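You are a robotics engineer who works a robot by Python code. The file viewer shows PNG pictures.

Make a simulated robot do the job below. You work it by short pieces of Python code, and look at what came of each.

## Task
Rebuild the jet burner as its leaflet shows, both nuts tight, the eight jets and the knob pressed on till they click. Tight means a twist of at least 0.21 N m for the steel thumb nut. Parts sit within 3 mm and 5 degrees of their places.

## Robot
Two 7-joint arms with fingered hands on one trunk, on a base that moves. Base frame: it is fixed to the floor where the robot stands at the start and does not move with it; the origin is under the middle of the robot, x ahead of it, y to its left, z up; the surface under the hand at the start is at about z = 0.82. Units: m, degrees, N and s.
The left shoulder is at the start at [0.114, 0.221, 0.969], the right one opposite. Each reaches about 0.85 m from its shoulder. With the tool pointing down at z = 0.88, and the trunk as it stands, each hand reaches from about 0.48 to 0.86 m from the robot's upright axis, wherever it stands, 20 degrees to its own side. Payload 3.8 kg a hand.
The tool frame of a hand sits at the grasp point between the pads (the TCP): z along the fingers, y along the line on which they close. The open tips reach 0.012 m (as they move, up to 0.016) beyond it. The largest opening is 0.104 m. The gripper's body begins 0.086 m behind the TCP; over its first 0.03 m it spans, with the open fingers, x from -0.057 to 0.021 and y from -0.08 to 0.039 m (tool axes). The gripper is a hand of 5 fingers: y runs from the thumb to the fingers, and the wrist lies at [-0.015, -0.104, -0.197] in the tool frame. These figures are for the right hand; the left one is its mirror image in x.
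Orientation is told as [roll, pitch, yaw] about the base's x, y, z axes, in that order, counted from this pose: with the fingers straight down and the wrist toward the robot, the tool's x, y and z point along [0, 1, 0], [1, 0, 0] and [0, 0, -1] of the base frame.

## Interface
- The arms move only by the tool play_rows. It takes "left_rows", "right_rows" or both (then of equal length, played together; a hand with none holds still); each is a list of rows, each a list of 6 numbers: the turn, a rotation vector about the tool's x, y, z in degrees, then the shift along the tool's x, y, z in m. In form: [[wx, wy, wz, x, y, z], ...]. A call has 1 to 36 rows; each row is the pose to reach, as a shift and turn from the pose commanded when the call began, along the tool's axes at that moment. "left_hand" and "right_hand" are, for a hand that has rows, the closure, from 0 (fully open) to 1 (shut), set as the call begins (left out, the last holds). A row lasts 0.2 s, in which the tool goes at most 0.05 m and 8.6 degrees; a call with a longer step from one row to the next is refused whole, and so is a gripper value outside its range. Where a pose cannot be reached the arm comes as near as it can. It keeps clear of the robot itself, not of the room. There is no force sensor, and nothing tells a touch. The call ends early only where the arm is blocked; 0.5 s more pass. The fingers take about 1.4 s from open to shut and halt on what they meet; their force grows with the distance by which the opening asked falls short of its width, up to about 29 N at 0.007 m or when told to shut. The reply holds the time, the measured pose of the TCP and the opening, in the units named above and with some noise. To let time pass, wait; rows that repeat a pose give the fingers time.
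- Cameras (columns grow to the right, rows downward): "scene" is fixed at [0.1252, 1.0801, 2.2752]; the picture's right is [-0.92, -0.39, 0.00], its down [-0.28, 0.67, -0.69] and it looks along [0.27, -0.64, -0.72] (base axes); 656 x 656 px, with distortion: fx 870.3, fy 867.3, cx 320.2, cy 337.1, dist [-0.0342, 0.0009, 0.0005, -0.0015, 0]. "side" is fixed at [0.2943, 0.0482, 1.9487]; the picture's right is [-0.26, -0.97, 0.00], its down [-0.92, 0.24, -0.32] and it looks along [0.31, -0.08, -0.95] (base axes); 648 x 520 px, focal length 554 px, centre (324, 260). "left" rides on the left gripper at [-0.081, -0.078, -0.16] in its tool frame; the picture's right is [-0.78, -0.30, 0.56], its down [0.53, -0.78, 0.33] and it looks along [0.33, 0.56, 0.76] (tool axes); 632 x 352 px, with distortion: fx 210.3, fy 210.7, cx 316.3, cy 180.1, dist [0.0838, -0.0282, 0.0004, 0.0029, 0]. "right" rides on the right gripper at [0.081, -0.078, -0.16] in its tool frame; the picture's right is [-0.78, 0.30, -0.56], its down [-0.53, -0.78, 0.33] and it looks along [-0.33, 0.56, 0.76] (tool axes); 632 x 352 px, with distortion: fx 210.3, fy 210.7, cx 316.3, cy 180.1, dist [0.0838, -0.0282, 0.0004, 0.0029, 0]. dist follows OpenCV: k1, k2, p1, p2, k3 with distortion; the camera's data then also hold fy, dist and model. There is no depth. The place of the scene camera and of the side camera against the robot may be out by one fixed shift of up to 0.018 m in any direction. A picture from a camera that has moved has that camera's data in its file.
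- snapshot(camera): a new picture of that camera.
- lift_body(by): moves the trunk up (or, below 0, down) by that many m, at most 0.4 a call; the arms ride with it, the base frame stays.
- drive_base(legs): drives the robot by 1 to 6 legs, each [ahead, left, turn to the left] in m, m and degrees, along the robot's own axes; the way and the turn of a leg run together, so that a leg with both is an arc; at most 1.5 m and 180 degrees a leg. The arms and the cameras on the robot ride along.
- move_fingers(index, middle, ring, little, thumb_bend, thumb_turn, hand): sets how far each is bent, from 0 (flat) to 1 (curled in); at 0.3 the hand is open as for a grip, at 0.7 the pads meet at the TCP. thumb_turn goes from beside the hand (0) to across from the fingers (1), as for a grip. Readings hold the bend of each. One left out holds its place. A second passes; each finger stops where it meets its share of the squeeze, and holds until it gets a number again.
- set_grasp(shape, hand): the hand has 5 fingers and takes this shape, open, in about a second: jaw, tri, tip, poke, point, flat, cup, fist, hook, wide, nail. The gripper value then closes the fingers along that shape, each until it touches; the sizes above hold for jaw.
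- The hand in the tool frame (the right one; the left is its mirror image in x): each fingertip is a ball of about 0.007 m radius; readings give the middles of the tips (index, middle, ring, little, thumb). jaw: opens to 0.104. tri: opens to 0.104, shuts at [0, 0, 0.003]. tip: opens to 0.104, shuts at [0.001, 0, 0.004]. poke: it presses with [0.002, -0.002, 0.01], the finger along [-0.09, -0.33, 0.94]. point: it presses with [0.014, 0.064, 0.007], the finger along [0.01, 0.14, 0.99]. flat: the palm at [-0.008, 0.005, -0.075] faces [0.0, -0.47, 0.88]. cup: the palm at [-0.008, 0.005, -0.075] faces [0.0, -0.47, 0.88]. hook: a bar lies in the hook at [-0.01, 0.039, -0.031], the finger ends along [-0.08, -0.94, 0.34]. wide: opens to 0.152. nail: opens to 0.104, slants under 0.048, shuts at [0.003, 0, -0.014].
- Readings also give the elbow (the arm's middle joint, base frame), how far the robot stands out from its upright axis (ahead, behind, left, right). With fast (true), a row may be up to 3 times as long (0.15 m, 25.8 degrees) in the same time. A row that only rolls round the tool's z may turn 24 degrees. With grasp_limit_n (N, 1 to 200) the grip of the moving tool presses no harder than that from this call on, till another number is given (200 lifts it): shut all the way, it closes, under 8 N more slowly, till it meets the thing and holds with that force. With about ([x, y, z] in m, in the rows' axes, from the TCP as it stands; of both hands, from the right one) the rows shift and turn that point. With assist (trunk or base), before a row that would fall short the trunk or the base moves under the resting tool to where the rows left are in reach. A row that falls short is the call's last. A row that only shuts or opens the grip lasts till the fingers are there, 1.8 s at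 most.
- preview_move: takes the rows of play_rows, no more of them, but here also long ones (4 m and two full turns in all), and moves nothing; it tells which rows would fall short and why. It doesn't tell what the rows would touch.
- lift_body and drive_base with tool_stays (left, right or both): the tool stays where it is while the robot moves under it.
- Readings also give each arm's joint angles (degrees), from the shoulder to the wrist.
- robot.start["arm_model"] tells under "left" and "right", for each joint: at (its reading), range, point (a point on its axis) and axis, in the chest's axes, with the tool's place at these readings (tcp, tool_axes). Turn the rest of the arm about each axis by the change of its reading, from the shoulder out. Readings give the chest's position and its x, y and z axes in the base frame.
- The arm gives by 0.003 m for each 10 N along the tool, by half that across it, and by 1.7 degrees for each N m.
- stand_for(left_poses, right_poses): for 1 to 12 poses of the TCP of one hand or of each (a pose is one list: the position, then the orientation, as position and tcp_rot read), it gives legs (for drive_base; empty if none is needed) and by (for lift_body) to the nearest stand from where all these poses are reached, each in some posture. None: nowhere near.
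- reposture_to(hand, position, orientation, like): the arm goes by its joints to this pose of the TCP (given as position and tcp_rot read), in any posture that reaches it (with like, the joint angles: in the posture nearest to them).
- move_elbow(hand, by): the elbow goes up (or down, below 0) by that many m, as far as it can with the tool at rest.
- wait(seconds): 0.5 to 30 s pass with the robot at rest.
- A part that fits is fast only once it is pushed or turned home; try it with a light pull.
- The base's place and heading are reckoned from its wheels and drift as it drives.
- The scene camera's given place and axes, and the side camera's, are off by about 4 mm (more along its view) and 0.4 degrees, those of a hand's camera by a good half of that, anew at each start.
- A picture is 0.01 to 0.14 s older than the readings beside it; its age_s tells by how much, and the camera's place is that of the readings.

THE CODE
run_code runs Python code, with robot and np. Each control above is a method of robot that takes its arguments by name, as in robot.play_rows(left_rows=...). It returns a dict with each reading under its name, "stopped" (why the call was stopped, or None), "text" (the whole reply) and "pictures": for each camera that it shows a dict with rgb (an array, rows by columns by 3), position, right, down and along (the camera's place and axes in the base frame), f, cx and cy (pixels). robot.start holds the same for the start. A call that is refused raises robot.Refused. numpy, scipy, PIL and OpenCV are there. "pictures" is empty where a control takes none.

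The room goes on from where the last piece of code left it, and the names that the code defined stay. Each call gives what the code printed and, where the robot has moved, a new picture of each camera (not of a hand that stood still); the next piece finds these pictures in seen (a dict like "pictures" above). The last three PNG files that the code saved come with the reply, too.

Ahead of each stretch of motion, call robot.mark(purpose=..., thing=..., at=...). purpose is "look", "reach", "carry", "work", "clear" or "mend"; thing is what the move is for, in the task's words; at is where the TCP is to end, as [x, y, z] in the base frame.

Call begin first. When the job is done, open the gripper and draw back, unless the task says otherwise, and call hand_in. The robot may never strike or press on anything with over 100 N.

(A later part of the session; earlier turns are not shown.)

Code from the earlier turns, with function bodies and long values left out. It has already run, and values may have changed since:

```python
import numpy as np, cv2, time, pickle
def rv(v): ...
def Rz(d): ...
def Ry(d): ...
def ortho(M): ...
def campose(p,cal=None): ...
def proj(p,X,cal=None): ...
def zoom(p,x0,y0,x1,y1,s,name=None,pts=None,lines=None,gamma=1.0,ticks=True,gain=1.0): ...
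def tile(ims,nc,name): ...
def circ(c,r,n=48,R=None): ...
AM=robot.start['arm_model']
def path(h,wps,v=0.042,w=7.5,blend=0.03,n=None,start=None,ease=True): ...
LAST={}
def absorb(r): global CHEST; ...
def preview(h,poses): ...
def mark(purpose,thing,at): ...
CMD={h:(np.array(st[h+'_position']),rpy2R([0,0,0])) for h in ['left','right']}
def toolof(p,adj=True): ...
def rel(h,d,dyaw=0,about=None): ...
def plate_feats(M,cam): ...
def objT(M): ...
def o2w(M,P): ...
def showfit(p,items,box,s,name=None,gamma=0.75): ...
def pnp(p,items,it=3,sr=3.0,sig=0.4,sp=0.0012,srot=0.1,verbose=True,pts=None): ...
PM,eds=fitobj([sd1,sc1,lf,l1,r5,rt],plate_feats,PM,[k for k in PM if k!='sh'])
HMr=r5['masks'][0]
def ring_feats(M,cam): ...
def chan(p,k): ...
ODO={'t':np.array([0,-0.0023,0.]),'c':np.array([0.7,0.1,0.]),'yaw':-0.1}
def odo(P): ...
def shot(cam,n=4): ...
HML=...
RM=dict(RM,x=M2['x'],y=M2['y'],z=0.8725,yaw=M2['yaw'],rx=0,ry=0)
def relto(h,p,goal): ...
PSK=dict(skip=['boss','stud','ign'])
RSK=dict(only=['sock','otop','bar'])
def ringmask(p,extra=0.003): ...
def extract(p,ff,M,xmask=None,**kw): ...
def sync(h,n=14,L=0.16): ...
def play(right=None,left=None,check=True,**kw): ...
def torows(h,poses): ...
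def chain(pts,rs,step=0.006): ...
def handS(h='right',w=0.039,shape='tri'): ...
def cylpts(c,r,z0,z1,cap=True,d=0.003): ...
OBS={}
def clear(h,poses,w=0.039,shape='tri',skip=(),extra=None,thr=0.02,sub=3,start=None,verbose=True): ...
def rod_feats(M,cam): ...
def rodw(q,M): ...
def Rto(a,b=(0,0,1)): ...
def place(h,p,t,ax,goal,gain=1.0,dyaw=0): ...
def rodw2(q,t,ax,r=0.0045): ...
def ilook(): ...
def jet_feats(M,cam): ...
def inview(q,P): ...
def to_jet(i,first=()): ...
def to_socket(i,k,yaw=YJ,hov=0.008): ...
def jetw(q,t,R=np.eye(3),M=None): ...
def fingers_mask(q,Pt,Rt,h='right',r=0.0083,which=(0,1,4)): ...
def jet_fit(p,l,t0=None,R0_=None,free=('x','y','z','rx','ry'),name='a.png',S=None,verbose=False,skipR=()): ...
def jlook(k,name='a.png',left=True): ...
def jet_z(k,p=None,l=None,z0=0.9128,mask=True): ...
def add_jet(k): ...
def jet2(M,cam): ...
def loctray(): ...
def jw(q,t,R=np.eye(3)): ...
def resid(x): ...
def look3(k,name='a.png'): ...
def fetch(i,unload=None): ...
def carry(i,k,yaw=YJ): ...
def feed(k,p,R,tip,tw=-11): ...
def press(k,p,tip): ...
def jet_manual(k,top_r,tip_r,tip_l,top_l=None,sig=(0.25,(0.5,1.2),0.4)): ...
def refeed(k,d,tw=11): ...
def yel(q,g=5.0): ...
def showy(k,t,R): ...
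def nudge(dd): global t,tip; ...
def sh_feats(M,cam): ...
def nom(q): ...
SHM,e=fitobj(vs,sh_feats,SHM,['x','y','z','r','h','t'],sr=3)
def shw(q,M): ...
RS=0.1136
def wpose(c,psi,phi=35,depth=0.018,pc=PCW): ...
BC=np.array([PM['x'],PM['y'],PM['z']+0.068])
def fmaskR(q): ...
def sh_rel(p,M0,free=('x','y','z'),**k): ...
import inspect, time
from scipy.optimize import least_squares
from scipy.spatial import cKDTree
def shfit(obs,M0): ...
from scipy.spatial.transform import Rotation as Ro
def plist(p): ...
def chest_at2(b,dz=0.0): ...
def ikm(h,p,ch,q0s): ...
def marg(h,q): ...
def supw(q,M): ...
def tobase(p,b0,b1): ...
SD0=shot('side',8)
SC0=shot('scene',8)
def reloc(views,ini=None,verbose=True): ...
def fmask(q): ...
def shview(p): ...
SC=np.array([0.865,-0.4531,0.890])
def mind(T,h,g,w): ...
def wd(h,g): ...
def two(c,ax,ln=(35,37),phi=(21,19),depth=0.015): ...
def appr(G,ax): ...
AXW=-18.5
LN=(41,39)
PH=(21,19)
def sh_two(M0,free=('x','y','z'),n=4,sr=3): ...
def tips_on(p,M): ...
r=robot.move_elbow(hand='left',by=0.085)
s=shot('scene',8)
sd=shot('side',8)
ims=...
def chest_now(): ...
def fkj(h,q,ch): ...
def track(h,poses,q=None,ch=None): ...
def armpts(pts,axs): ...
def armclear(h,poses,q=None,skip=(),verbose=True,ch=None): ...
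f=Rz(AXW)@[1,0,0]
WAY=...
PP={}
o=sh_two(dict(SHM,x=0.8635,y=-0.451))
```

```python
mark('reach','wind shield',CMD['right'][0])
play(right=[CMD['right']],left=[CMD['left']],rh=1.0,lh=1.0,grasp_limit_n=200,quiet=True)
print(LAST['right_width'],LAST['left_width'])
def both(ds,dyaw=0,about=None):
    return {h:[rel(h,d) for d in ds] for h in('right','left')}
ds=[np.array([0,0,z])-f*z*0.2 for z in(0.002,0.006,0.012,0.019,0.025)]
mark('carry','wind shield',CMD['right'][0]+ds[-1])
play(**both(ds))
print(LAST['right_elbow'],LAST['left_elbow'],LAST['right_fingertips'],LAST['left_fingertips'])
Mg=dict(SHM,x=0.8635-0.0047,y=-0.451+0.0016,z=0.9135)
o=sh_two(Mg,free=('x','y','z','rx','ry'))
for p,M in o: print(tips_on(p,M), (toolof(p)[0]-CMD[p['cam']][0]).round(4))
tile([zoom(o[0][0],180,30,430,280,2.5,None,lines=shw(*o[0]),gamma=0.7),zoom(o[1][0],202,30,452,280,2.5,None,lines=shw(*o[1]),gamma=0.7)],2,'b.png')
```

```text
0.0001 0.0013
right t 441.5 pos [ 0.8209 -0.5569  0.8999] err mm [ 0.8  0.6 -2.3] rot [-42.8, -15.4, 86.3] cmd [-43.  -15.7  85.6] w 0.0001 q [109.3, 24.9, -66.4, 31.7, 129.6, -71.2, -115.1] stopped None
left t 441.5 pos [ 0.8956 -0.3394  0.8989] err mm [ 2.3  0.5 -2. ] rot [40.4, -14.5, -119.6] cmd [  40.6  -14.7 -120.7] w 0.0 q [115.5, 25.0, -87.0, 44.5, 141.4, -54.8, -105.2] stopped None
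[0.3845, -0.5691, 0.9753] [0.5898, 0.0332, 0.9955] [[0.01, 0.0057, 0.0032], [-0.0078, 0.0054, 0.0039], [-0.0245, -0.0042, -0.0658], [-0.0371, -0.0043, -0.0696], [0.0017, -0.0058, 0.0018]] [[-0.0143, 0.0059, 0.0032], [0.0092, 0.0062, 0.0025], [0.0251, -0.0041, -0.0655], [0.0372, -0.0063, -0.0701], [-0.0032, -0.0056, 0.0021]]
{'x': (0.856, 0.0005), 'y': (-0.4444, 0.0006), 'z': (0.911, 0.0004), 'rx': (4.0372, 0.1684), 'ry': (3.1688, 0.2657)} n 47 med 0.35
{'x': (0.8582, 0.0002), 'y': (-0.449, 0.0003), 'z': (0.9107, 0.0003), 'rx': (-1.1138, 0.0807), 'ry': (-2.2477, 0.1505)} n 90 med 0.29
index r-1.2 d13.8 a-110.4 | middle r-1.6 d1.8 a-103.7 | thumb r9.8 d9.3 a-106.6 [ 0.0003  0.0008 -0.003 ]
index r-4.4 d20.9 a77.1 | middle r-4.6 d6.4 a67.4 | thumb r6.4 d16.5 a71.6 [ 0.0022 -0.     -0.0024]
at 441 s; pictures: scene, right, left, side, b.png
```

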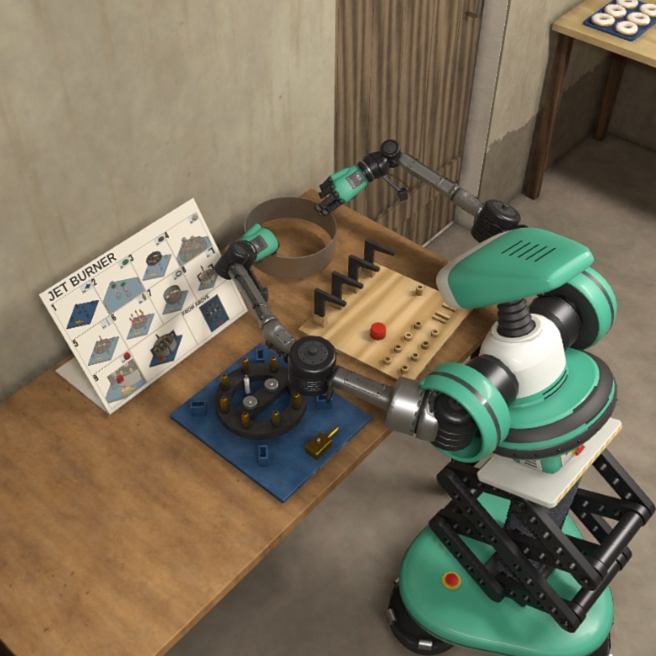

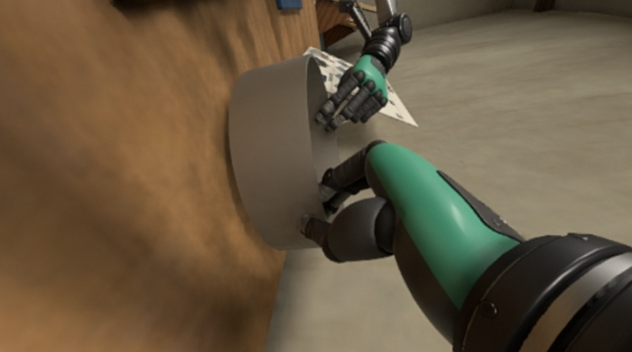

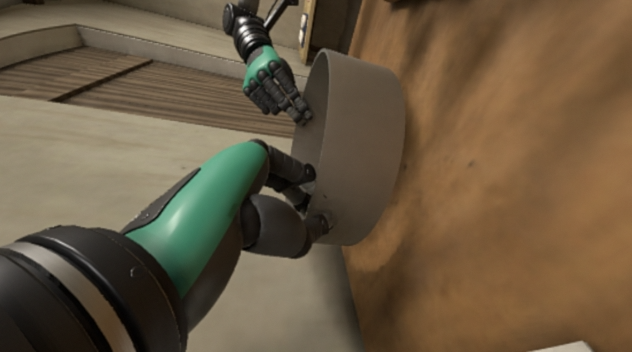

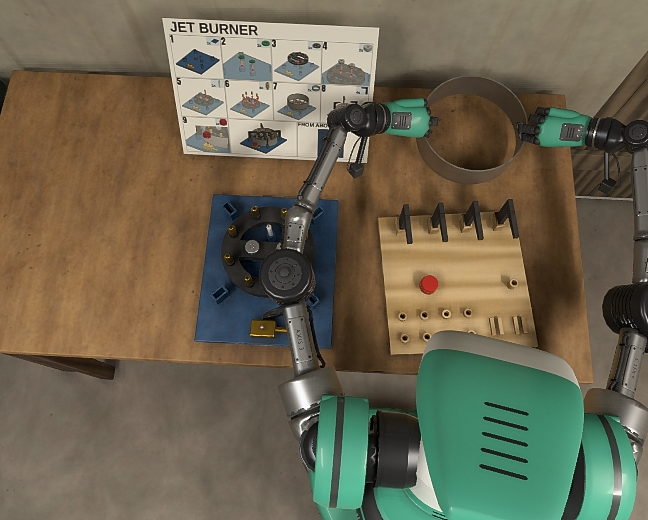

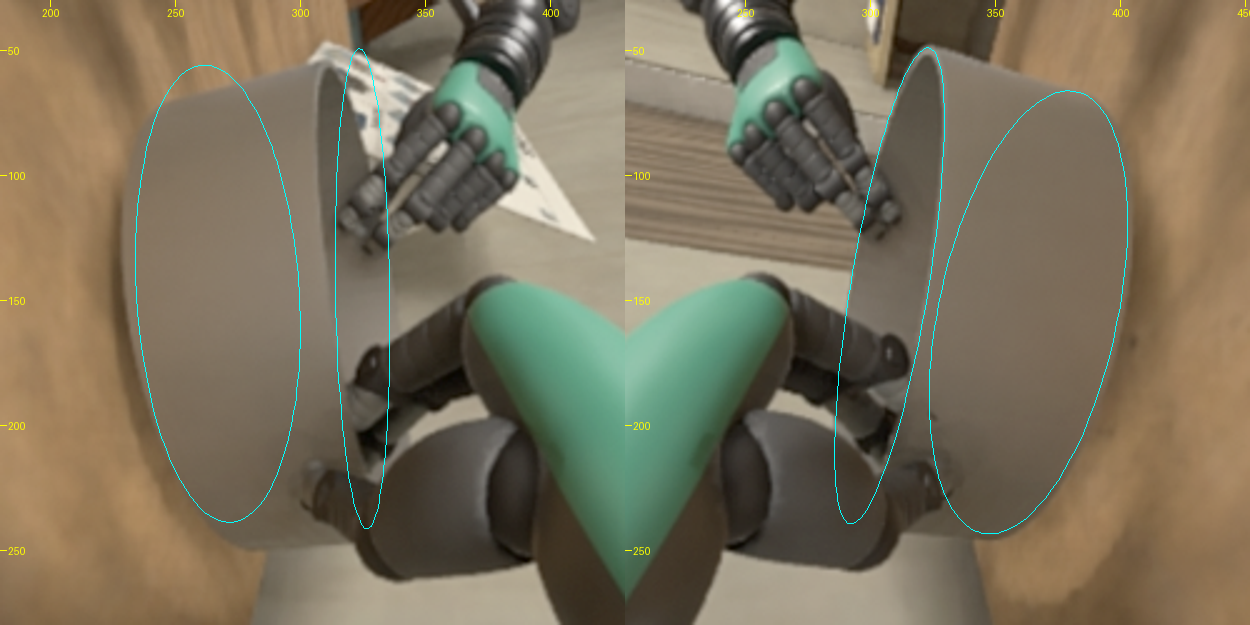

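```python
Mg=dict(o[1][1])
for i in range(2):
    o=sh_two(Mg,free=('x','y','z','rx','ry'))
    for p,M in o: print(tips_on(p,M))
tile([zoom(o[0][0],180,30,430,280,2.5,None,lines=shw(*o[0]),gamma=0.7),zoom(o[1][0],202,30,452,280,2.5,None,lines=shw(*o[1]),gamma=0.7)],2,'b.png')
def rigid(Tc,dR,c0):
    """both commanded poses moved rigidly so that the point c0 goes to Tc, turned by dR"""
    return {h:(np.array(Tc)+dR@(CMD[h][0]-c0),dR@CMD[h][1]) for h in('right','left')}
def rigpath(wps,c0,**k):
    pp=path('right',wps,start=(np.array(c0,float),np.eye(3)),**k); L=[rigid(c,Q,c0) for c,Q in pp]
    return {h:[l[h] for l in L] for h in('right','left')},pp
def preview2(PP):
    return robot.preview_move(right_rows=torows('right',PP['right']),left_rows=torows('left',PP['left']))['text']
c0=np.mean([objT(M)[0] for p,M in o],0); ax0=np.mean([objT(M)[1][:,2] for p,M in o],0); print(c0,ax0)
lev=Rto(ax0/np.linalg.norm(ax0))
wps=[(c0-0.012*f+[0,0,0.05],np.eye(3)),(np.array([0.815,-0.436,1.04]),lev),(np.array([0.745,-0.385,1.045]),Rz(-1)@lev),(np.array([0.705,-0.22,1.04]),Rz(-2.5)@lev),(np.array([BC[0],BC[1],1.02]),Rz(-4.5)@lev)]
PP,pp=rigpath(wps,c0,v=0.026,blend=0.05); print(len(pp)); print(preview2(PP)[:400])
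for h in PP: armclear(h,PP[h],skip=('shield',)); clear(h,PP[h],w=0.003,skip=('shield',),thr=0.05)
def shclear(pp,c0,ax0):
    T={k:cKDTree(v) for k,v in OBS.items() if k!='shield'}; S=cylpts([0,0,0],RS,-0.0686,0,cap=False,d=0.008)@Rto(ax0).T.T@np.eye(3); best={}
    for i,(c,Q) in enumerate(pp):
        W=S@Q.T+c
        for k,t in T.items():
            d=t.query(W,distance_upper_bound=0.06)[0].min()
            if d<best.get(k,(0.06,))[0]: best[k]=(d,i+1)
    print('shield:',', '.join('%s %.0fmm r%d'%(k,v[0]*1e3,v[1]) for k,v in sorted(best.items(),key=lambda x:x[1][0])))
shclear(pp,c0,ax0/np.linalg.norm(ax0))
```

```text
{'x': (0.8558, 0.0003), 'y': (-0.4497, 0.0004), 'z': (0.913, 0.0004), 'rx': (-0.4251, 0.1412), 'ry': (-3.1206, 0.1672)} n 82 med 0.35
{'x': (0.8573, 0.0002), 'y': (-0.4484, 0.0003), 'z': (0.9109, 0.0002), 'rx': (-1.1814, 0.0871), 'ry': (-2.1494, 0.1352)} n 94 med 0.34
index r-6.8 d19.6 a-112.6 | middle r-7.0 d9.3 a-104.8 | thumb r4.1 d16.6 a-108.2
index r-4.8 d21.1 a76.5 | middle r-4.9 d6.5 a66.8 | thumb r6.1 d16.5 a71.1
{'x': (0.856, 0.0003), 'y': (-0.4491, 0.0004), 'z': (0.9123, 0.0003), 'rx': (-0.4232, 0.131), 'ry': (-2.789, 0.1706)} n 81 med 0.32
{'x': (0.8578, 0.0002), 'y': (-0.4486, 0.0003), 'z': (0.9107, 0.0002), 'rx': (-1.0641, 0.0835), 'ry': (-2.2259, 0.1506)} n 93 med 0.34
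index r-6.2 d19.1 a-112.5 | middle r-6.4 d8.7 a-104.8 | thumb r4.7 d16.0 a-108.1
index r-4.6 d21.1 a76.8 | middle r-4.8 d6.6 a67.1 | thumb r6.2 d16.6 a71.3
[ 0.8569 -0.4489  0.9115] [-0.0437  0.013   0.9989]
27
every row is in reach
left fingertips at the last pose, as now bent (base frame): [[0.728, 0.161, 0.999], [0.746, 0.154, 1.014], [0.736, 0.192, 1.072], [0.744, 0.193, 1.083], [0.742, 0.166, 1.005]]
right fingertips at the last pose, as now bent (base frame): [[0.649, -0.041, 1.003], [0.663, -0.047, 1.014], [0.627, -0.068, 1.073], [0.633, -0.073, 1.084], [0.653, -0.054, 1.006]]
right arm: table 68mm r1 | end q [139.   7. -87.  98.  75. -37.   6.] elbow [ 0.396 -0.486  1.11 ] maxerr 0.1
clear: 
left arm: S4 23mm r1, S5 29mm r1, S3 42mm r1, socks 48mm r1 | end q [ 135.   84.  -85.   62.  146. -107. -110.] elbow [0.446 0.277 0.999] maxerr 0.0
clear: leaflet 29mm row1 body
shield: SU0 28mm r19, SU1 34mm r16, SU2 36mm r7, SU3 38mm r8, S2 40mm r25, S1 41mm r25, S3 41mm r25, S0 43mm r24, S4 44mm r23, S7 46mm r27, S6 47mm r27, S5 47mm r27, I 49mm r21
at 441 s; pictures: scene, side, b.png
```

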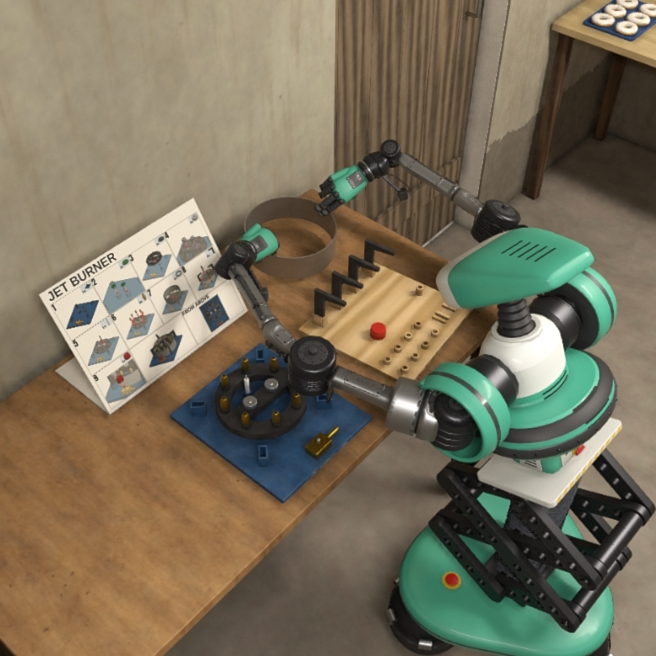

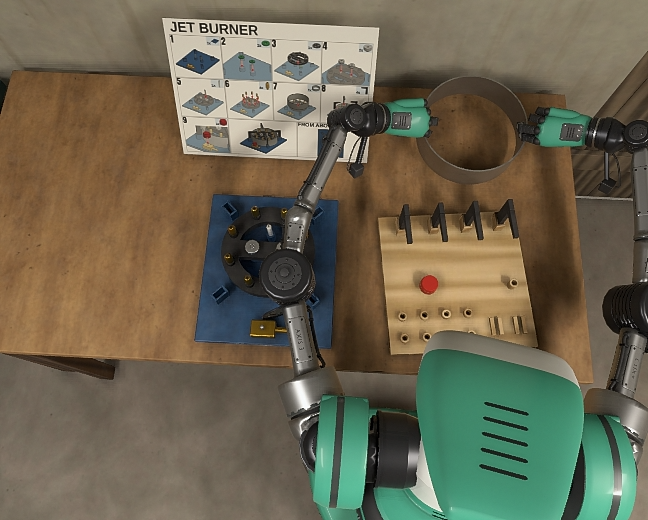

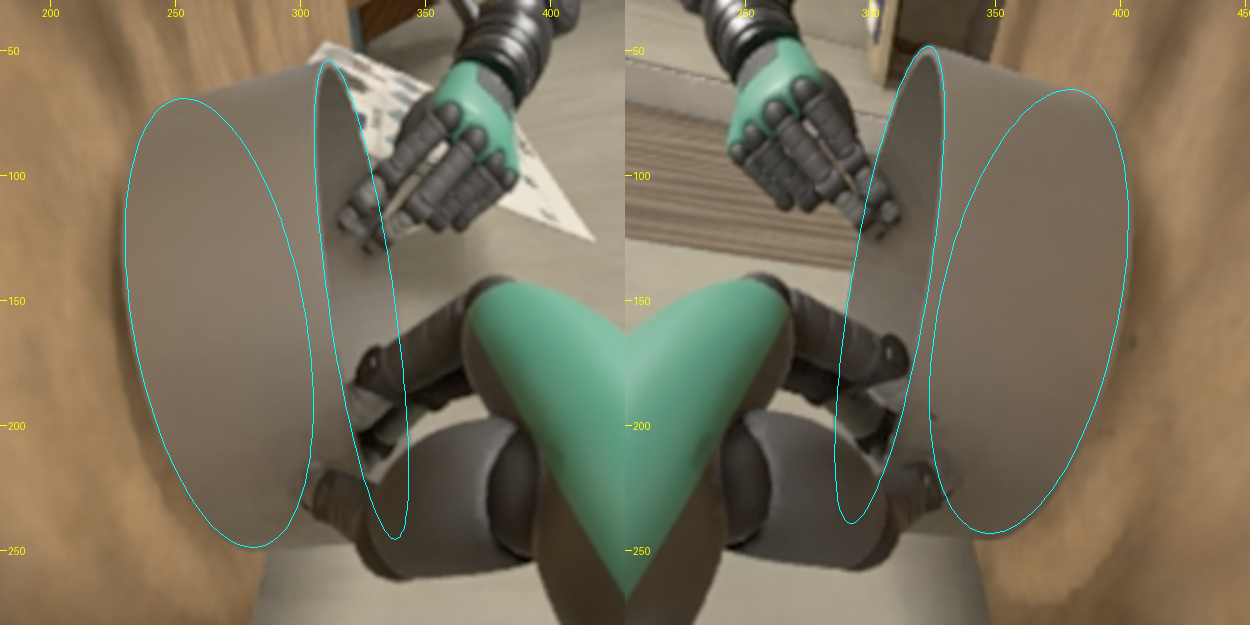

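```python
wps=[(c0-0.012*f+[0,0,0.05],np.eye(3)),(np.array([0.815,-0.436,1.04]),lev)]
PP,pp=rigpath(wps,c0,v=0.026,blend=0.05); print(len(pp)); assert preview2(PP).startswith('every')
mark('carry','wind shield',PP['right'][-1][0])
play(**PP,check=False)
print(LAST['right_elbow'],LAST['left_elbow'],LAST['right_fingertips'],LAST['left_fingertips'])
Mg=dict(SHM,x=0.815,y=-0.436,z=1.04)
o=sh_two(Mg,free=('x','y','z','rx','ry'))
for p,M in o: print(tips_on(p,M), (toolof(p)[0]-CMD[p['cam']][0]).round(4))
tile([zoom(o[0][0],180,30,430,280,2.5,None,lines=shw(*o[0]),gamma=0.7),zoom(o[1][0],202,30,452,280,2.5,None,lines=shw(*o[1]),gamma=0.7)],2,'b.png')
```

```text
8
right t 443.6 pos [ 0.7783 -0.5434  1.0298] err mm [ 0.6  1.2 -1.1] rot [-40.1, -16.0, 85.3] cmd [-40.3 -16.2  84.9] w 0.0001 q [121.0, 30.4, -67.1, 41.6, 128.1, -76.1, -97.4] stopped None
left t 443.6 pos [ 0.8514 -0.3274  1.0273] err mm [ 0.4 -0.5 -1.9] rot [37.9, -15.4, -119.7] cmd [  37.9  -15.3 -120. ] w 0.0031 q [127.5, 27.7, -84.2, 49.7, 137.1, -62.9, -89.4] stopped None
[0.3612, -0.5885, 1.0284] [0.5784, 0.0489, 1.0528] [[0.0118, 0.0045, 0.0035], [-0.0089, 0.0055, 0.0037], [-0.0253, -0.0043, -0.0659], [-0.0365, -0.0044, -0.0708], [0.0017, -0.0058, 0.0018]] [[-0.0024, 0.0074, 0.0027], [0.0097, 0.0078, 0.0041], [0.0251, -0.0041, -0.0655], [0.0372, -0.0063, -0.0701], [0.0, -0.0036, 0.0011]]
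{'x': (0.8143, 0.0002), 'y': (-0.4412, 0.0004), 'z': (1.043, 0.0002), 'rx': (-0.2825, 0.1181), 'ry': (-3.3769, 0.1351)} n 79 med 0.17
{'x': (0.8146, 0.0002), 'y': (-0.4331, 0.0003), 'z': (1.0424, 0.0003), 'rx': (-0.2272, 0.0762), 'ry': (-3.3807, 0.1487)} n 81 med 0.19
index r-7.5 d20.9 a-113.9 | middle r-8.9 d8.9 a-104.8 | thumb r2.2 d16.6 a-108.8 [ 0.0009 -0.0015 -0.0022]
index r-9.3 d16.9 a72.2 | middle r-9.7 d11.3 a66.3 | thumb r1.6 d17.5 a70.6 [ 0.0007 -0.0001 -0.0006]
at 444 s; pictures: scene, right, left, side, b.png
```

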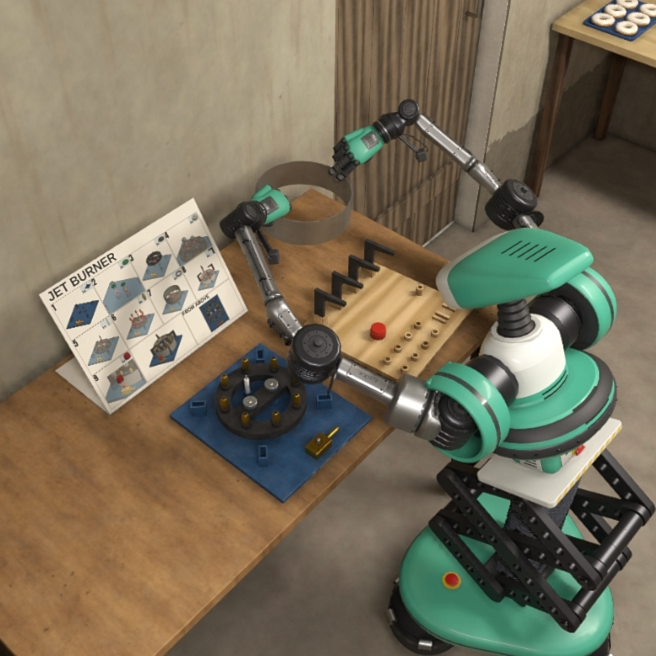

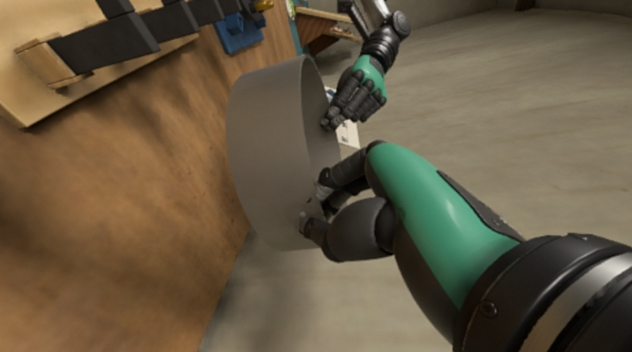

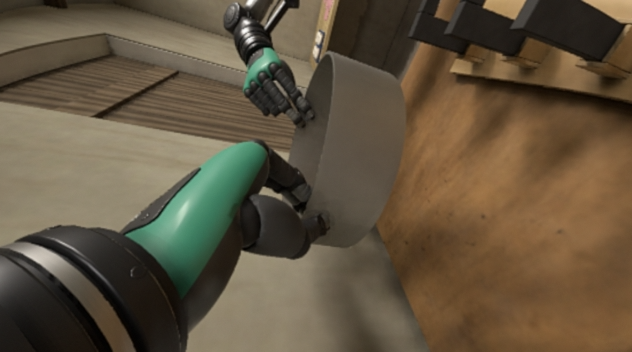

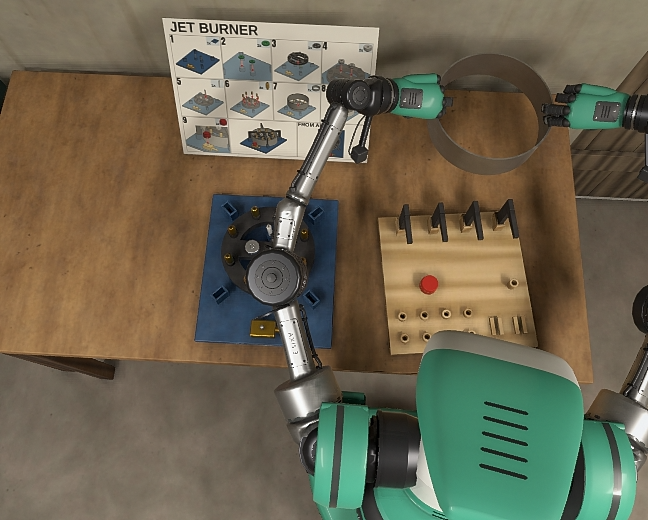

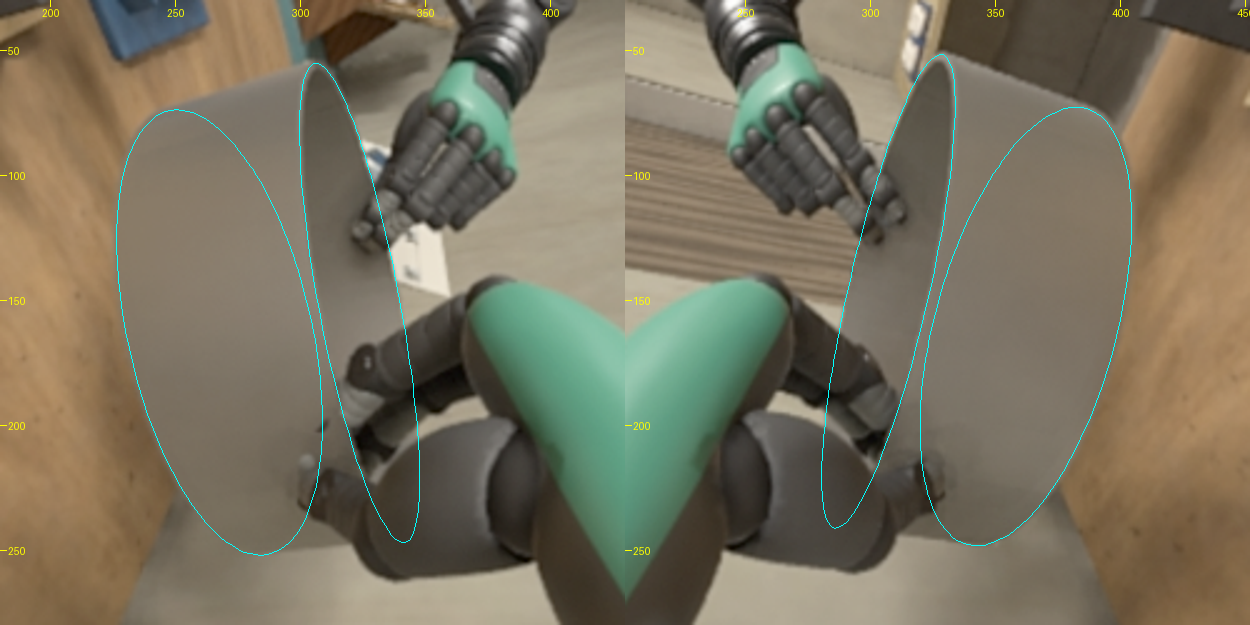

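```python
c0=np.array([0.8145,-0.4365,1.042]); ax0=Ry(-3.4)@[0,0,1]
wps=[(np.array([0.745,-0.385,1.052]),Rz(-1)),(np.array([0.705,-0.22,1.05]),Rz(-2.5)),(np.array([BC[0],-0.02,1.035]),Rz(-4.2)),(np.array([BC[0],BC[1],1.005]),Rz(-4.5))]
PP,pp=rigpath(wps,c0,v=0.028,blend=0.05); print(len(pp)); t=preview2(PP); print(t[:300]); assert t.startswith('every')
for h in PP: armclear(h,PP[h],skip=('shield',)); clear(h,PP[h],w=0.003,skip=('shield',),thr=0.05)
shclear(pp,c0,ax0)
mark('carry','wind shield',PP['right'][-1][0])
play(**PP,check=False)
print(LAST['right_elbow'],LAST['left_elbow'],LAST['right_fingertips'],LAST['left_fingertips'])
Mg=dict(SHM,x=BC[0],y=BC[1],z=1.005,ry=-3.3)
o=sh_two(Mg,free=('x','y','z','rx','ry'))
for p,M in o: print(tips_on(p,M), (toolof(p)[0]-CMD[p['cam']][0]).round(4))
tile([zoom(o[0][0],0,0,400,300,2,None,lines=shw(*o[0]),gamma=0.7),zoom(o[1][0],232,0,632,300,2,None,lines=shw(*o[1]),gamma=0.7)],2,'b.png')
```

```text
21
every row is in reach
left fingertips at the last pose, as now bent (base frame): [[0.738, 0.157, 0.99], [0.747, 0.153, 0.997], [0.737, 0.193, 1.055], [0.745, 0.193, 1.066], [0.744, 0.165, 0.99]]
right fingertips at the last pose, as now bent (base frame): [[0.649, -0.04, 0.985], [0.665, -0.046, 0.9
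right arm: table 97mm r4 | end q [138.   7. -89. 100.  72. -36.   8.] elbow [ 0.397 -0.487  1.105] maxerr 0.0
clear: 
left arm: table 83mm r21 | end q [ 129.   86.  -81.   64.  146. -106. -112.] elbow [0.441 0.282 0.992] maxerr 0.0
clear: 
shield: S3 28mm r20, S4 28mm r21, S2 31mm r20, S5 31mm r21, SU0 35mm r13, S6 37mm r21, SU2 37mm r2, S1 37mm r20, SU3 38mm r3, SU1 39mm r9, S7 41mm r21, S0 42mm r21, socks 48mm r21, ring 59mm r21
right t 449.0 pos [ 0.6547 -0.0576  0.9937] err mm [-0.5  0.3 -0.2] rot [-40.4, -16.1, 81.3] cmd [-40.3 -16.2  80.4] w 0.0001 q [138.7, 7.6, -89.1, 99.9, 72.2, -35.8, 8.0] stopped None
left t 449.0 pos [0.7442 0.1543 0.9913] err mm [-1.1  0.9 -0.9] rot [37.8, -15.5, -123.7] cmd [  37.9  -15.3 -124.5] w 0.0014 q [124.0, 86.1, -75.1, 64.7, 145.7, -105.8, -110.8] stopped None
[0.397, -0.48, 1.1066] [0.4368, 0.2878, 0.9913] [[0.0088, 0.0056, 0.002], [-0.0091, 0.005, 0.0039], [-0.0253, -0.0043, -0.0659], [-0.0365, -0.0044, -0.0708], [0.0003, -0.0049, 0.0013]] [[-0.0068, 0.0071, 0.0032], [0.0078, 0.0066, 0.0042], [0.0251, -0.0041, -0.0655], [0.0372, -0.0063, -0.0701], [0.002, -0.0031, 0.002]]
{'x': (0.6989, 0.0003), 'y': (0.0429, 0.0004), 'z': (1.008, 0.0002), 'rx': (-1.8892, 0.1234), 'ry': (-4.3632, 0.1016)} n 76 med 0.25
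{'x': (0.6991, 0.0004), 'y': (0.0522, 0.0004), 'z': (1.0068, 0.0002), 'rx': (-1.8667, 0.0684), 'ry': (-3.3474, 0.164)} n 85 med 0.26
index r-8.5 d19.6 a-118.2 | middle r-9.0 d11.4 a-109.4 | thumb r1.0 d17.5 a-113.3 [-0.0004 -0.0005 -0.0008]
index r-9.7 d19.6 a69.8 | middle r-9.4 d12.8 a62.7 | thumb r0.3 d16.7 a65.2 [-0.0012  0.0008 -0.0015]
at 449 s; pictures: scene, right, left, side, b.png
```

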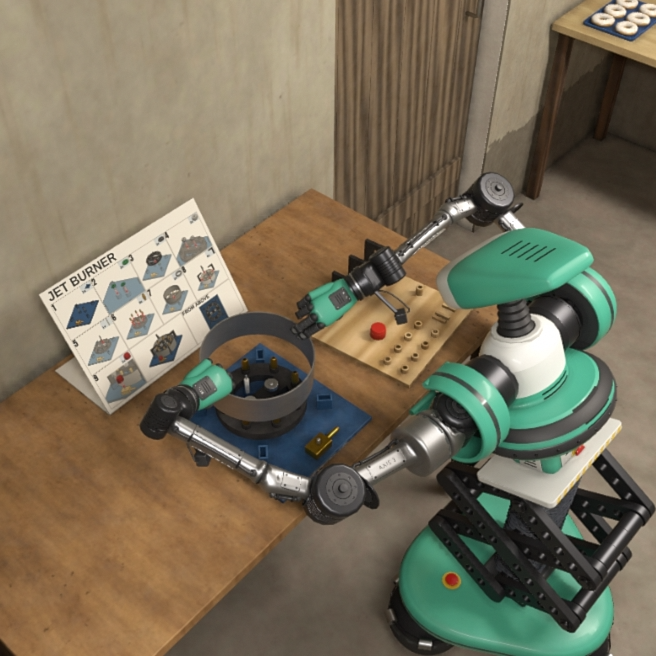

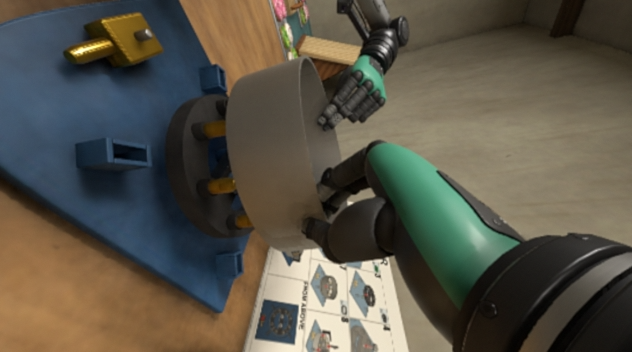

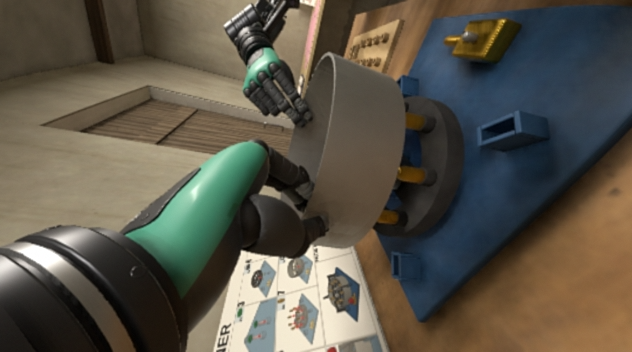

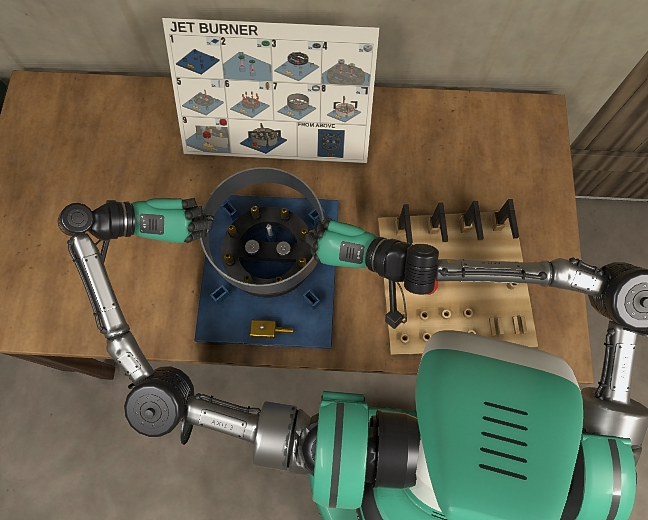

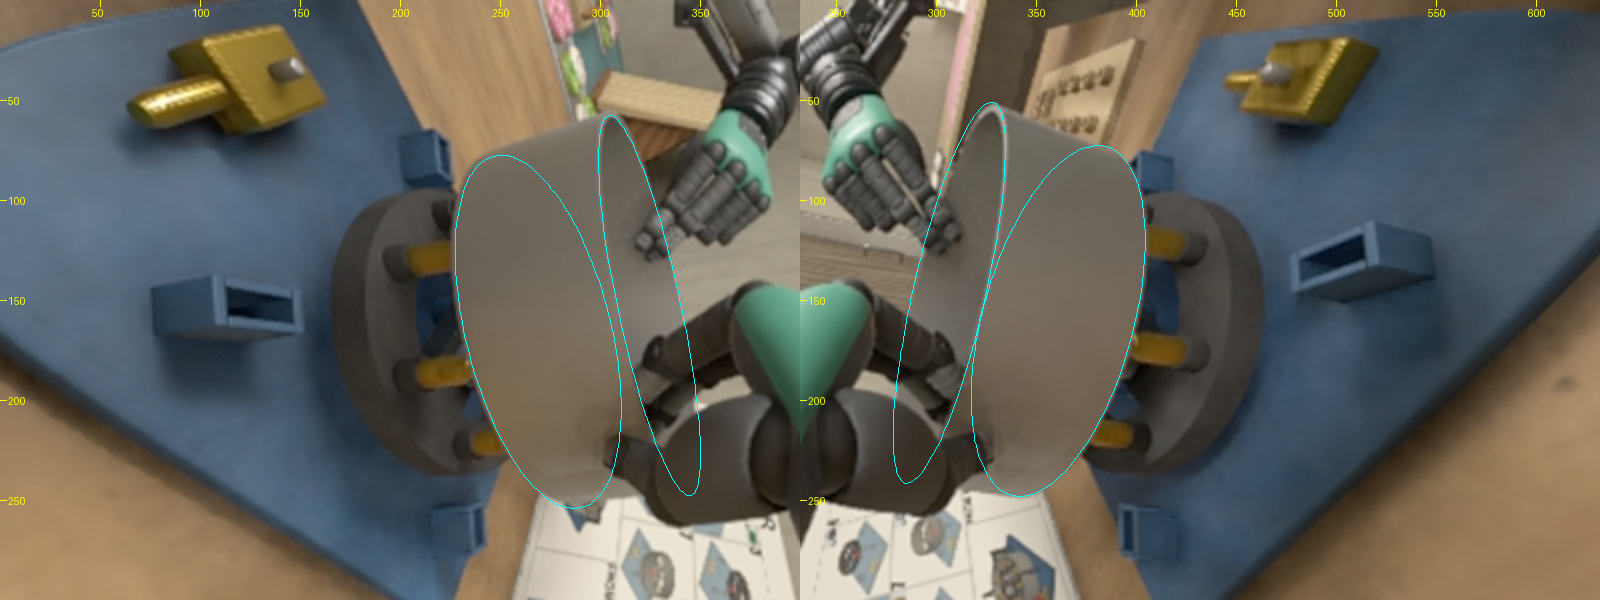

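```python
import cv2
def shmask(q,M,grow=0.004):
    t,R=objT(M); pts=np.vstack([proj(q,circ(t+R[:,2]*z_,M['r']+grow,n=60,R=R)) for z_ in(grow,-M['h']-grow)]).astype('float32')
    return cv2.convexHull(pts)[:,0,:]
def locw(cam,M,n=8,sp=0.004,srot=0.3,ring=True):
    p=shot(cam,n); p['masks']=[HMr if cam=='right' else HML,shmask(p,M)]
    items=[(plate_feats,PM,dict(PSK,xmask=[ringmask]))]+([(ring_feats,RM,RSK)] if ring else [])
    p['eds']=pnp(p,items,sr=4,sp=sp,srot=srot); return p
Mg=dict(SHM,x=0.699,y=0.0475,z=1.0074,rx=-1.9,ry=-3.9)
pr=locw('right',Mg); pl=locw('left',Mg)
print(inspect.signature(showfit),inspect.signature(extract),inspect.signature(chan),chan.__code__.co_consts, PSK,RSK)
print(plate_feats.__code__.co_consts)
print(PM)
def slotw(q):
    L=[]
    for a in(45,135,-135,-45):
        Q=Rz(a)
        for hx,hy in((0.0125,0.0055),(PM.get('sx',0.0165),PM.get('sy',0.0095))):
            L.append(np.array(proj(q,np.array([o2w(PM,Q@[0.1332+sx*hx,sy*hy,0.031]) for sx,sy in((1,1),(1,-1),(-1,-1),(-1,1),(1,1))]))))
    return L
zoom(pr,40,30,340,300,4,'a.png',lines=slotw(pr)+shw(pr,Mg),gamma=0.7); zoom(pl,292,30,592,300,4,'b.png',lines=slotw(pl)+shw(pl,Mg),gamma=0.7)
```

```text
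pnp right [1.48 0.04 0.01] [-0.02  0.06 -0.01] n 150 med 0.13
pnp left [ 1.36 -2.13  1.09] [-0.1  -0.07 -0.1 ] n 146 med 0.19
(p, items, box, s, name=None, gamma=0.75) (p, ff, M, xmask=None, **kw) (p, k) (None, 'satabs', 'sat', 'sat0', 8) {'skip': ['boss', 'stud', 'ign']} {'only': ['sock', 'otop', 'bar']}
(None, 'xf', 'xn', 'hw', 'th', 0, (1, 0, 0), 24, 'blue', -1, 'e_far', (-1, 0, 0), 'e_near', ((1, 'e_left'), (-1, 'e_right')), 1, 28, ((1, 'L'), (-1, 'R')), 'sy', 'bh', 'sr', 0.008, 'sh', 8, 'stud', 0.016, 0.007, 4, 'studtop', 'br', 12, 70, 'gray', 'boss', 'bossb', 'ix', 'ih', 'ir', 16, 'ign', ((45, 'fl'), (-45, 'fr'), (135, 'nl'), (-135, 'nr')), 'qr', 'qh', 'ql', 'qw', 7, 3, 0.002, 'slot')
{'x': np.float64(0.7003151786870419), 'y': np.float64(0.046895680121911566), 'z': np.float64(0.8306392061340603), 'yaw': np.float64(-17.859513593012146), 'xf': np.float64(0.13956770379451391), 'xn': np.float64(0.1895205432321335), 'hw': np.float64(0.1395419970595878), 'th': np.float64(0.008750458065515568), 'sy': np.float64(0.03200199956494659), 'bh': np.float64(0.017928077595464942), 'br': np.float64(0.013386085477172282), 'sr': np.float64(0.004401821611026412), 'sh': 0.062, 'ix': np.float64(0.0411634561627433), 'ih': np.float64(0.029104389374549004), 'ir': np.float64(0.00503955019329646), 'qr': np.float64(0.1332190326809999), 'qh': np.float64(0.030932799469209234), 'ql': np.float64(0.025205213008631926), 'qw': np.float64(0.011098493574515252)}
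at 449 s; pictures: a.png, b.png
```

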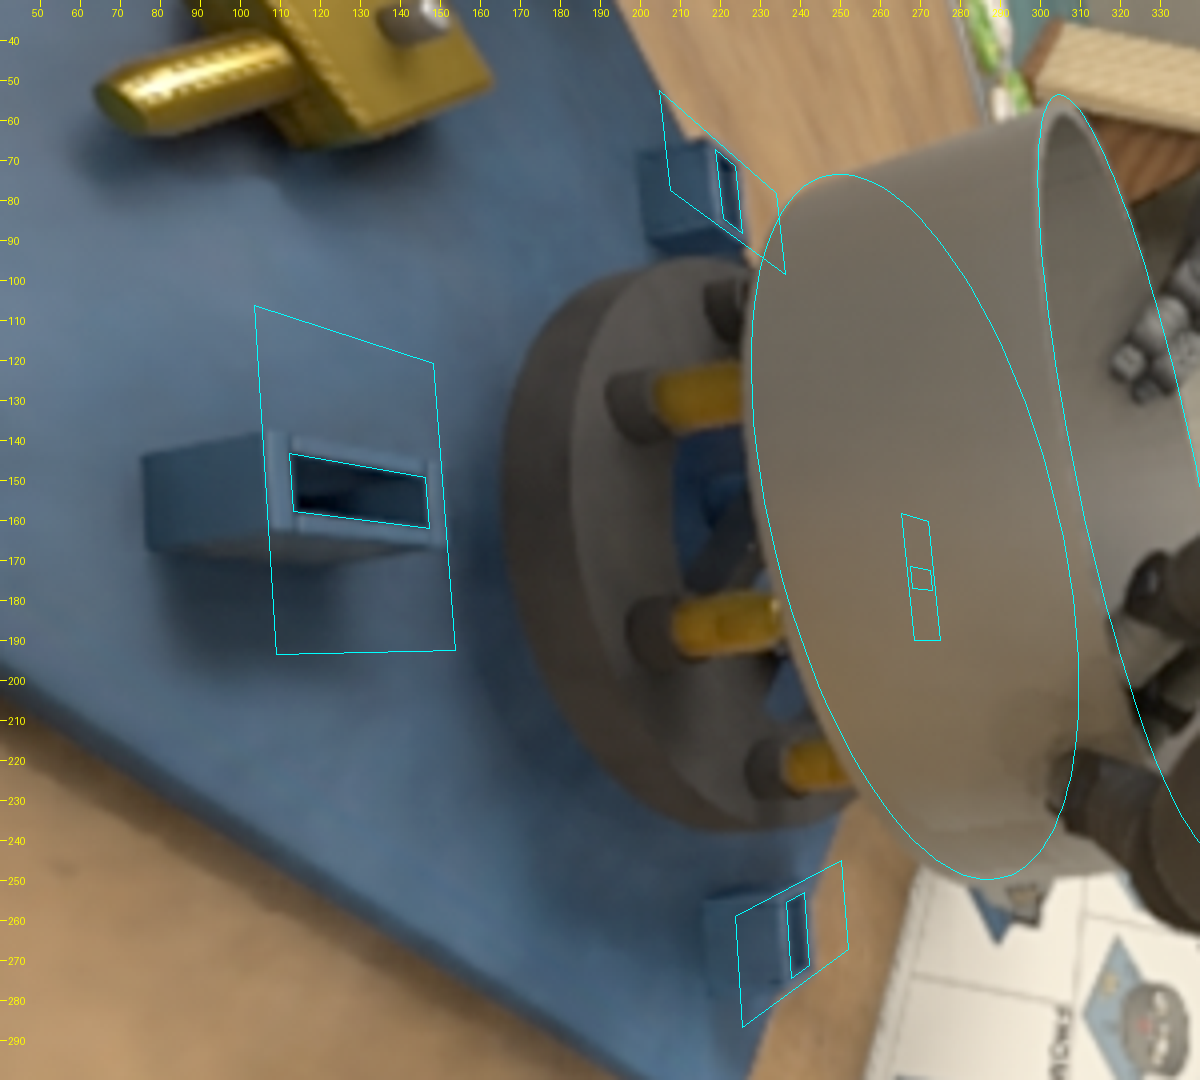

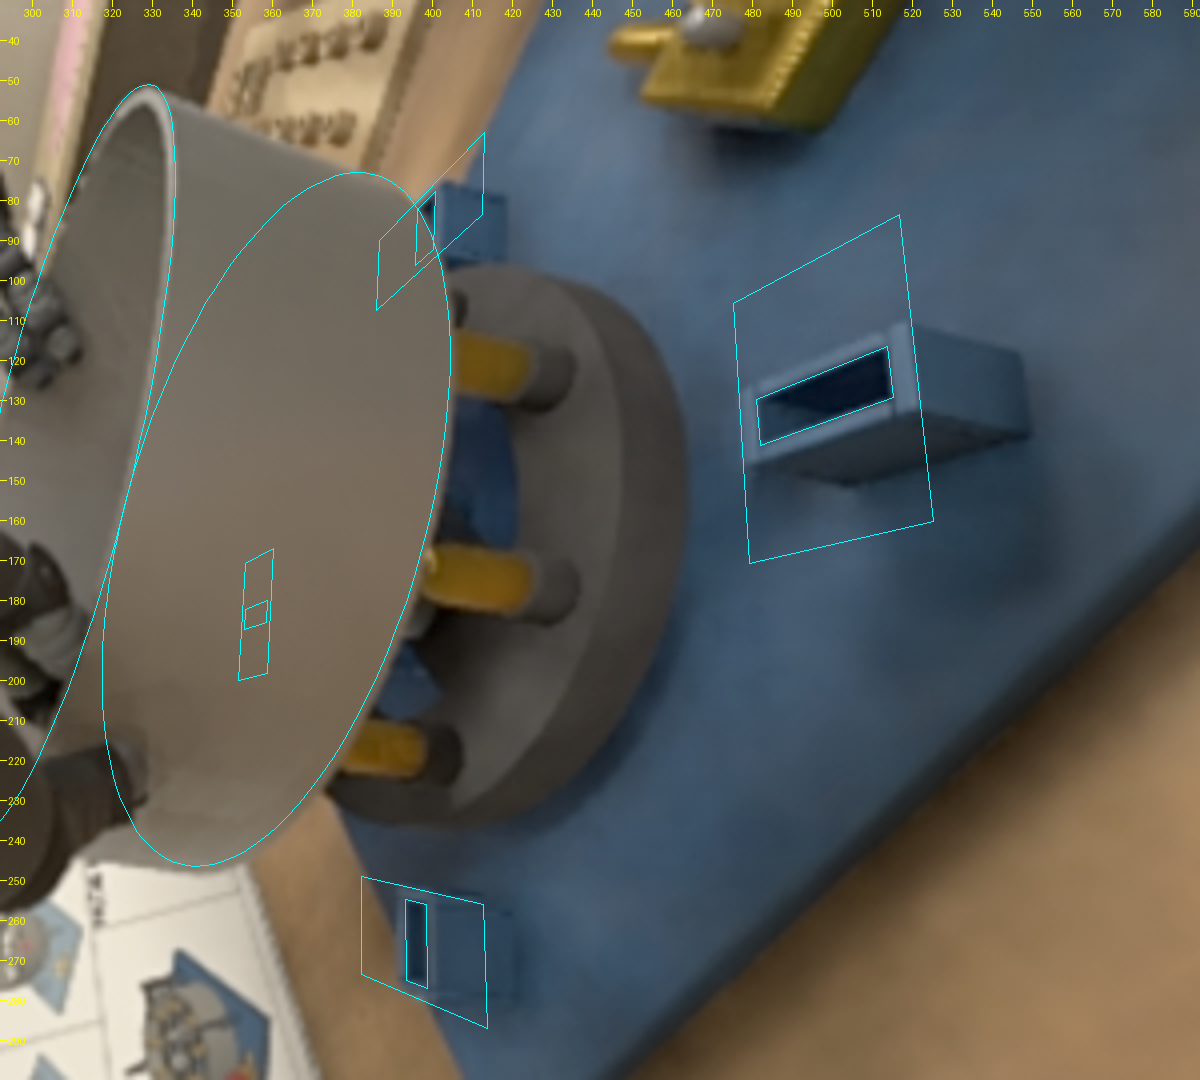

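```python
from scipy.ndimage import map_coordinates, gaussian_filter1d
def colprof(q,uv,n,sr=3.5,step=0.25):
    s=np.arange(-sr-1.5,sr+1.5+1e-6,step); t=np.array([-n[1],n[0]]); im=np.asarray(q['f32'],float)
    pr_=np.zeros((len(s),3))
    for k in(-1,0,1):
        P_=uv[None]+s[:,None]*n+k*t*0.8
        for c in range(3): pr_[:,c]+=map_coordinates(im[:,:,c],[P_[:,1],P_[:,0]],order=3,mode='nearest',prefilter=False)/3
    return s,pr_
def shpts(q,M):
    """outline samples: (kind, angle, z) and their 3D points"""
    t,R=objT(M); cam=R.T@(campose(q)[0]-t); a=np.arctan2(cam[1],cam[0]); ro=M['r']+M['t']/2; s=np.arccos(ro/np.hypot(*cam[:2])); L=[]
    for b in np.linspace(-s+0.1,s-0.1,40): L.append(('bot',b,-1.0))
    for sg in(-1,1):
        for z in np.linspace(-0.9,-0.12,14): L.append(('sil',sg,z))
    for b in np.linspace(s+0.1,2*np.pi-s-0.1,40): L.append(('topfar',b,0.0))
    return L
def shP(q,M,L):
    t,R=objT(M); cam=R.T@(campose(q)[0]-t); a=np.arctan2(cam[1],cam[0]); ro=M['r']+M['t']/2; s=np.arccos(ro/np.hypot(*cam[:2])); P_=[];T_=[]
    for k,b,z in L:
        b=a+(b*s if k=='sil' else b); P_.append([ro*np.cos(b),ro*np.sin(b),z*M['h']]); T_.append([0,0,1.] if k=='sil' else [-np.sin(b),np.cos(b),0])
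    P_=np.array(P_)@R.T+t; T_=np.array(T_)@R.T; u=np.array(proj(q,P_)); d=np.array(proj(q,P_+1e-4*T_))-u; d/=np.linalg.norm(d,axis=1)[:,None]
    return u,np.c_[-d[:,1],d[:,0]]
def edge_at(q,u,n,sr,thr=5):
    s,p=colprof(q,u,n,sr); g=np.linalg.norm(np.gradient(gaussian_filter1d(p,2,axis=0),s,axis=0),axis=1); m=np.abs(s)<=sr; i=np.flatnonzero(m)[np.argmax(g[m])]
    if g[i]<thr or abs(s[i])>=sr-0.01: return None
    d=0.5*(g[i-1]-g[i+1])/(g[i-1]-2*g[i]+g[i+1]); return u+n*(s[i]+d*0.25)
def masked(q,u,extra=()):
    H,W=q['rgb'].shape[:2]
    if not(3<u[0]<W-4 and 3<u[1]<H-4): return True
    for m in extra:
        if cv2.pointPolygonTest(np.asarray(m,'float32').reshape(-1,1,2),(float(u[0]),float(u[1])),True)>-2: return True
    return False
def handmask(q,h,w=0.003,grow=0.002):
    Pt,Rt=toolof(q) if q.get('cam')==h else CMD[h]; S=handS(h,w,'tri')[0]; S=S[:-1][::2]; W=S[:,:3]@Rt.T+Pt; t,R=campose(q)[:2]; out=[]
    u=np.array(proj(q,W)); d=np.linalg.norm(W-t,axis=1); r=(S[:,3]+grow)/d*q['f']*1.1
    return u,r
def shjoint(views,M0,free=('x','y','z','rx','ry','r','h'),srs=(4,2.5,2),w=0.003,skip=None,verbose=True):
    M=dict(M0)
    for sr in srs:
        D=[]
        for q in views:
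            L=shpts(q,M); u,n=shP(q,M,L); hm=[handmask(q,h,w) for h in('right','left')] if w else []; keep=[];E=[]
            for i,l in enumerate(L):
                if masked(q,u[i]) or any((np.linalg.norm(c-u[i],axis=1)<r).any() for c,r in hm): continue
                if skip and skip(q,l,u[i]): continue
                e=edge_at(q,u[i],n[i],sr)
                if e is not None: keep.append(l);E.append(e)
            D.append((q,keep,np.array(E)))
        def res(v):
            m=dict(M); m.update(zip(free,v)); o=[]
            for q,L,E in D:
                if len(L): u,n=shP(q,m,L); o.append(((E-u)*n).sum(1))
            return np.concatenate(o)
        s=least_squares(res,[M[k] for k in free],x_scale=[0.3 if k[0]=='r' and len(k)>1 else 1e-3 for k in free],loss='cauchy',f_scale=0.4); M.update(zip(free,s.x))
    t,R=objT(M); b=t-R[:,2]*M['h']
    if verbose: print({k:round(float(M[k]),4) for k in free},[len(d[1]) for d in D],'med %.2f'%np.median(np.abs(s.fun)),'bottom-BC',((b-[BC[0],BC[1],PM['z']])*1e3).round(1))
    return M,D
Mj,D=shjoint([pr,pl],Mg)
Mk,_=shjoint([pr,pl],Mj,free=('x','y','z','rx','ry'))
sd=shot('side',8); s=shot('scene',8)
Ms,D2=shjoint([sd,s],Mj,free=('x','y','z','rx','ry'),srs=(2,1.5))
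Ma,D3=shjoint([pr,pl,sd,s],Mj,srs=(2,1.5))
def shw(q,M):
    t,R=objT(M); return [proj(q,circ(t+R[:,2]*z_,M['r']+M['t']/2,n=120,R=R)) for z_ in(0,-M['h'])]
tile([zoom(pr,200,30,380,280,3,None,lines=shw(pr,Mj),pts=D[0][2],gamma=0.7),zoom(pl,252,30,432,280,3,None,lines=shw(pl,Mj),pts=D[1][2],gamma=0.7)],2,'a.png')
tile([zoom(sd,185,160,345,320,4,None,lines=shw(sd,Mj),gamma=0.7),zoom(s,180,295,340,455,4,None,lines=shw(s,Mj),gamma=0.7)],2,'b.png')
```

```text
{'x': 0.7001, 'y': 0.0461, 'z': 1.0073, 'rx': -1.3797, 'ry': -4.0004, 'r': 0.1127, 'h': 0.0708} [66, 62] med 0.18 bottom-BC [  4.7  -2.5 106.1]
{'x': 0.7001, 'y': 0.0461, 'z': 1.0073, 'rx': -1.3791, 'ry': -4.0015} [66, 62] med 0.18 bottom-BC [  4.7  -2.5 106.1]
{'x': 0.7022, 'y': 0.047, 'z': 1.0075, 'rx': -0.6919, 'ry': -2.6123} [72, 69] med 0.25 bottom-BC [  5.1  -0.8 106.1]
{'x': 0.7002, 'y': 0.0465, 'z': 1.0065, 'rx': -1.0352, 'ry': -3.949, 'r': 0.1122, 'h': 0.0704} [67, 59, 75, 62] med 0.29 bottom-BC [  4.8  -1.7 105.6]
at 449 s; pictures: a.png, b.png
```

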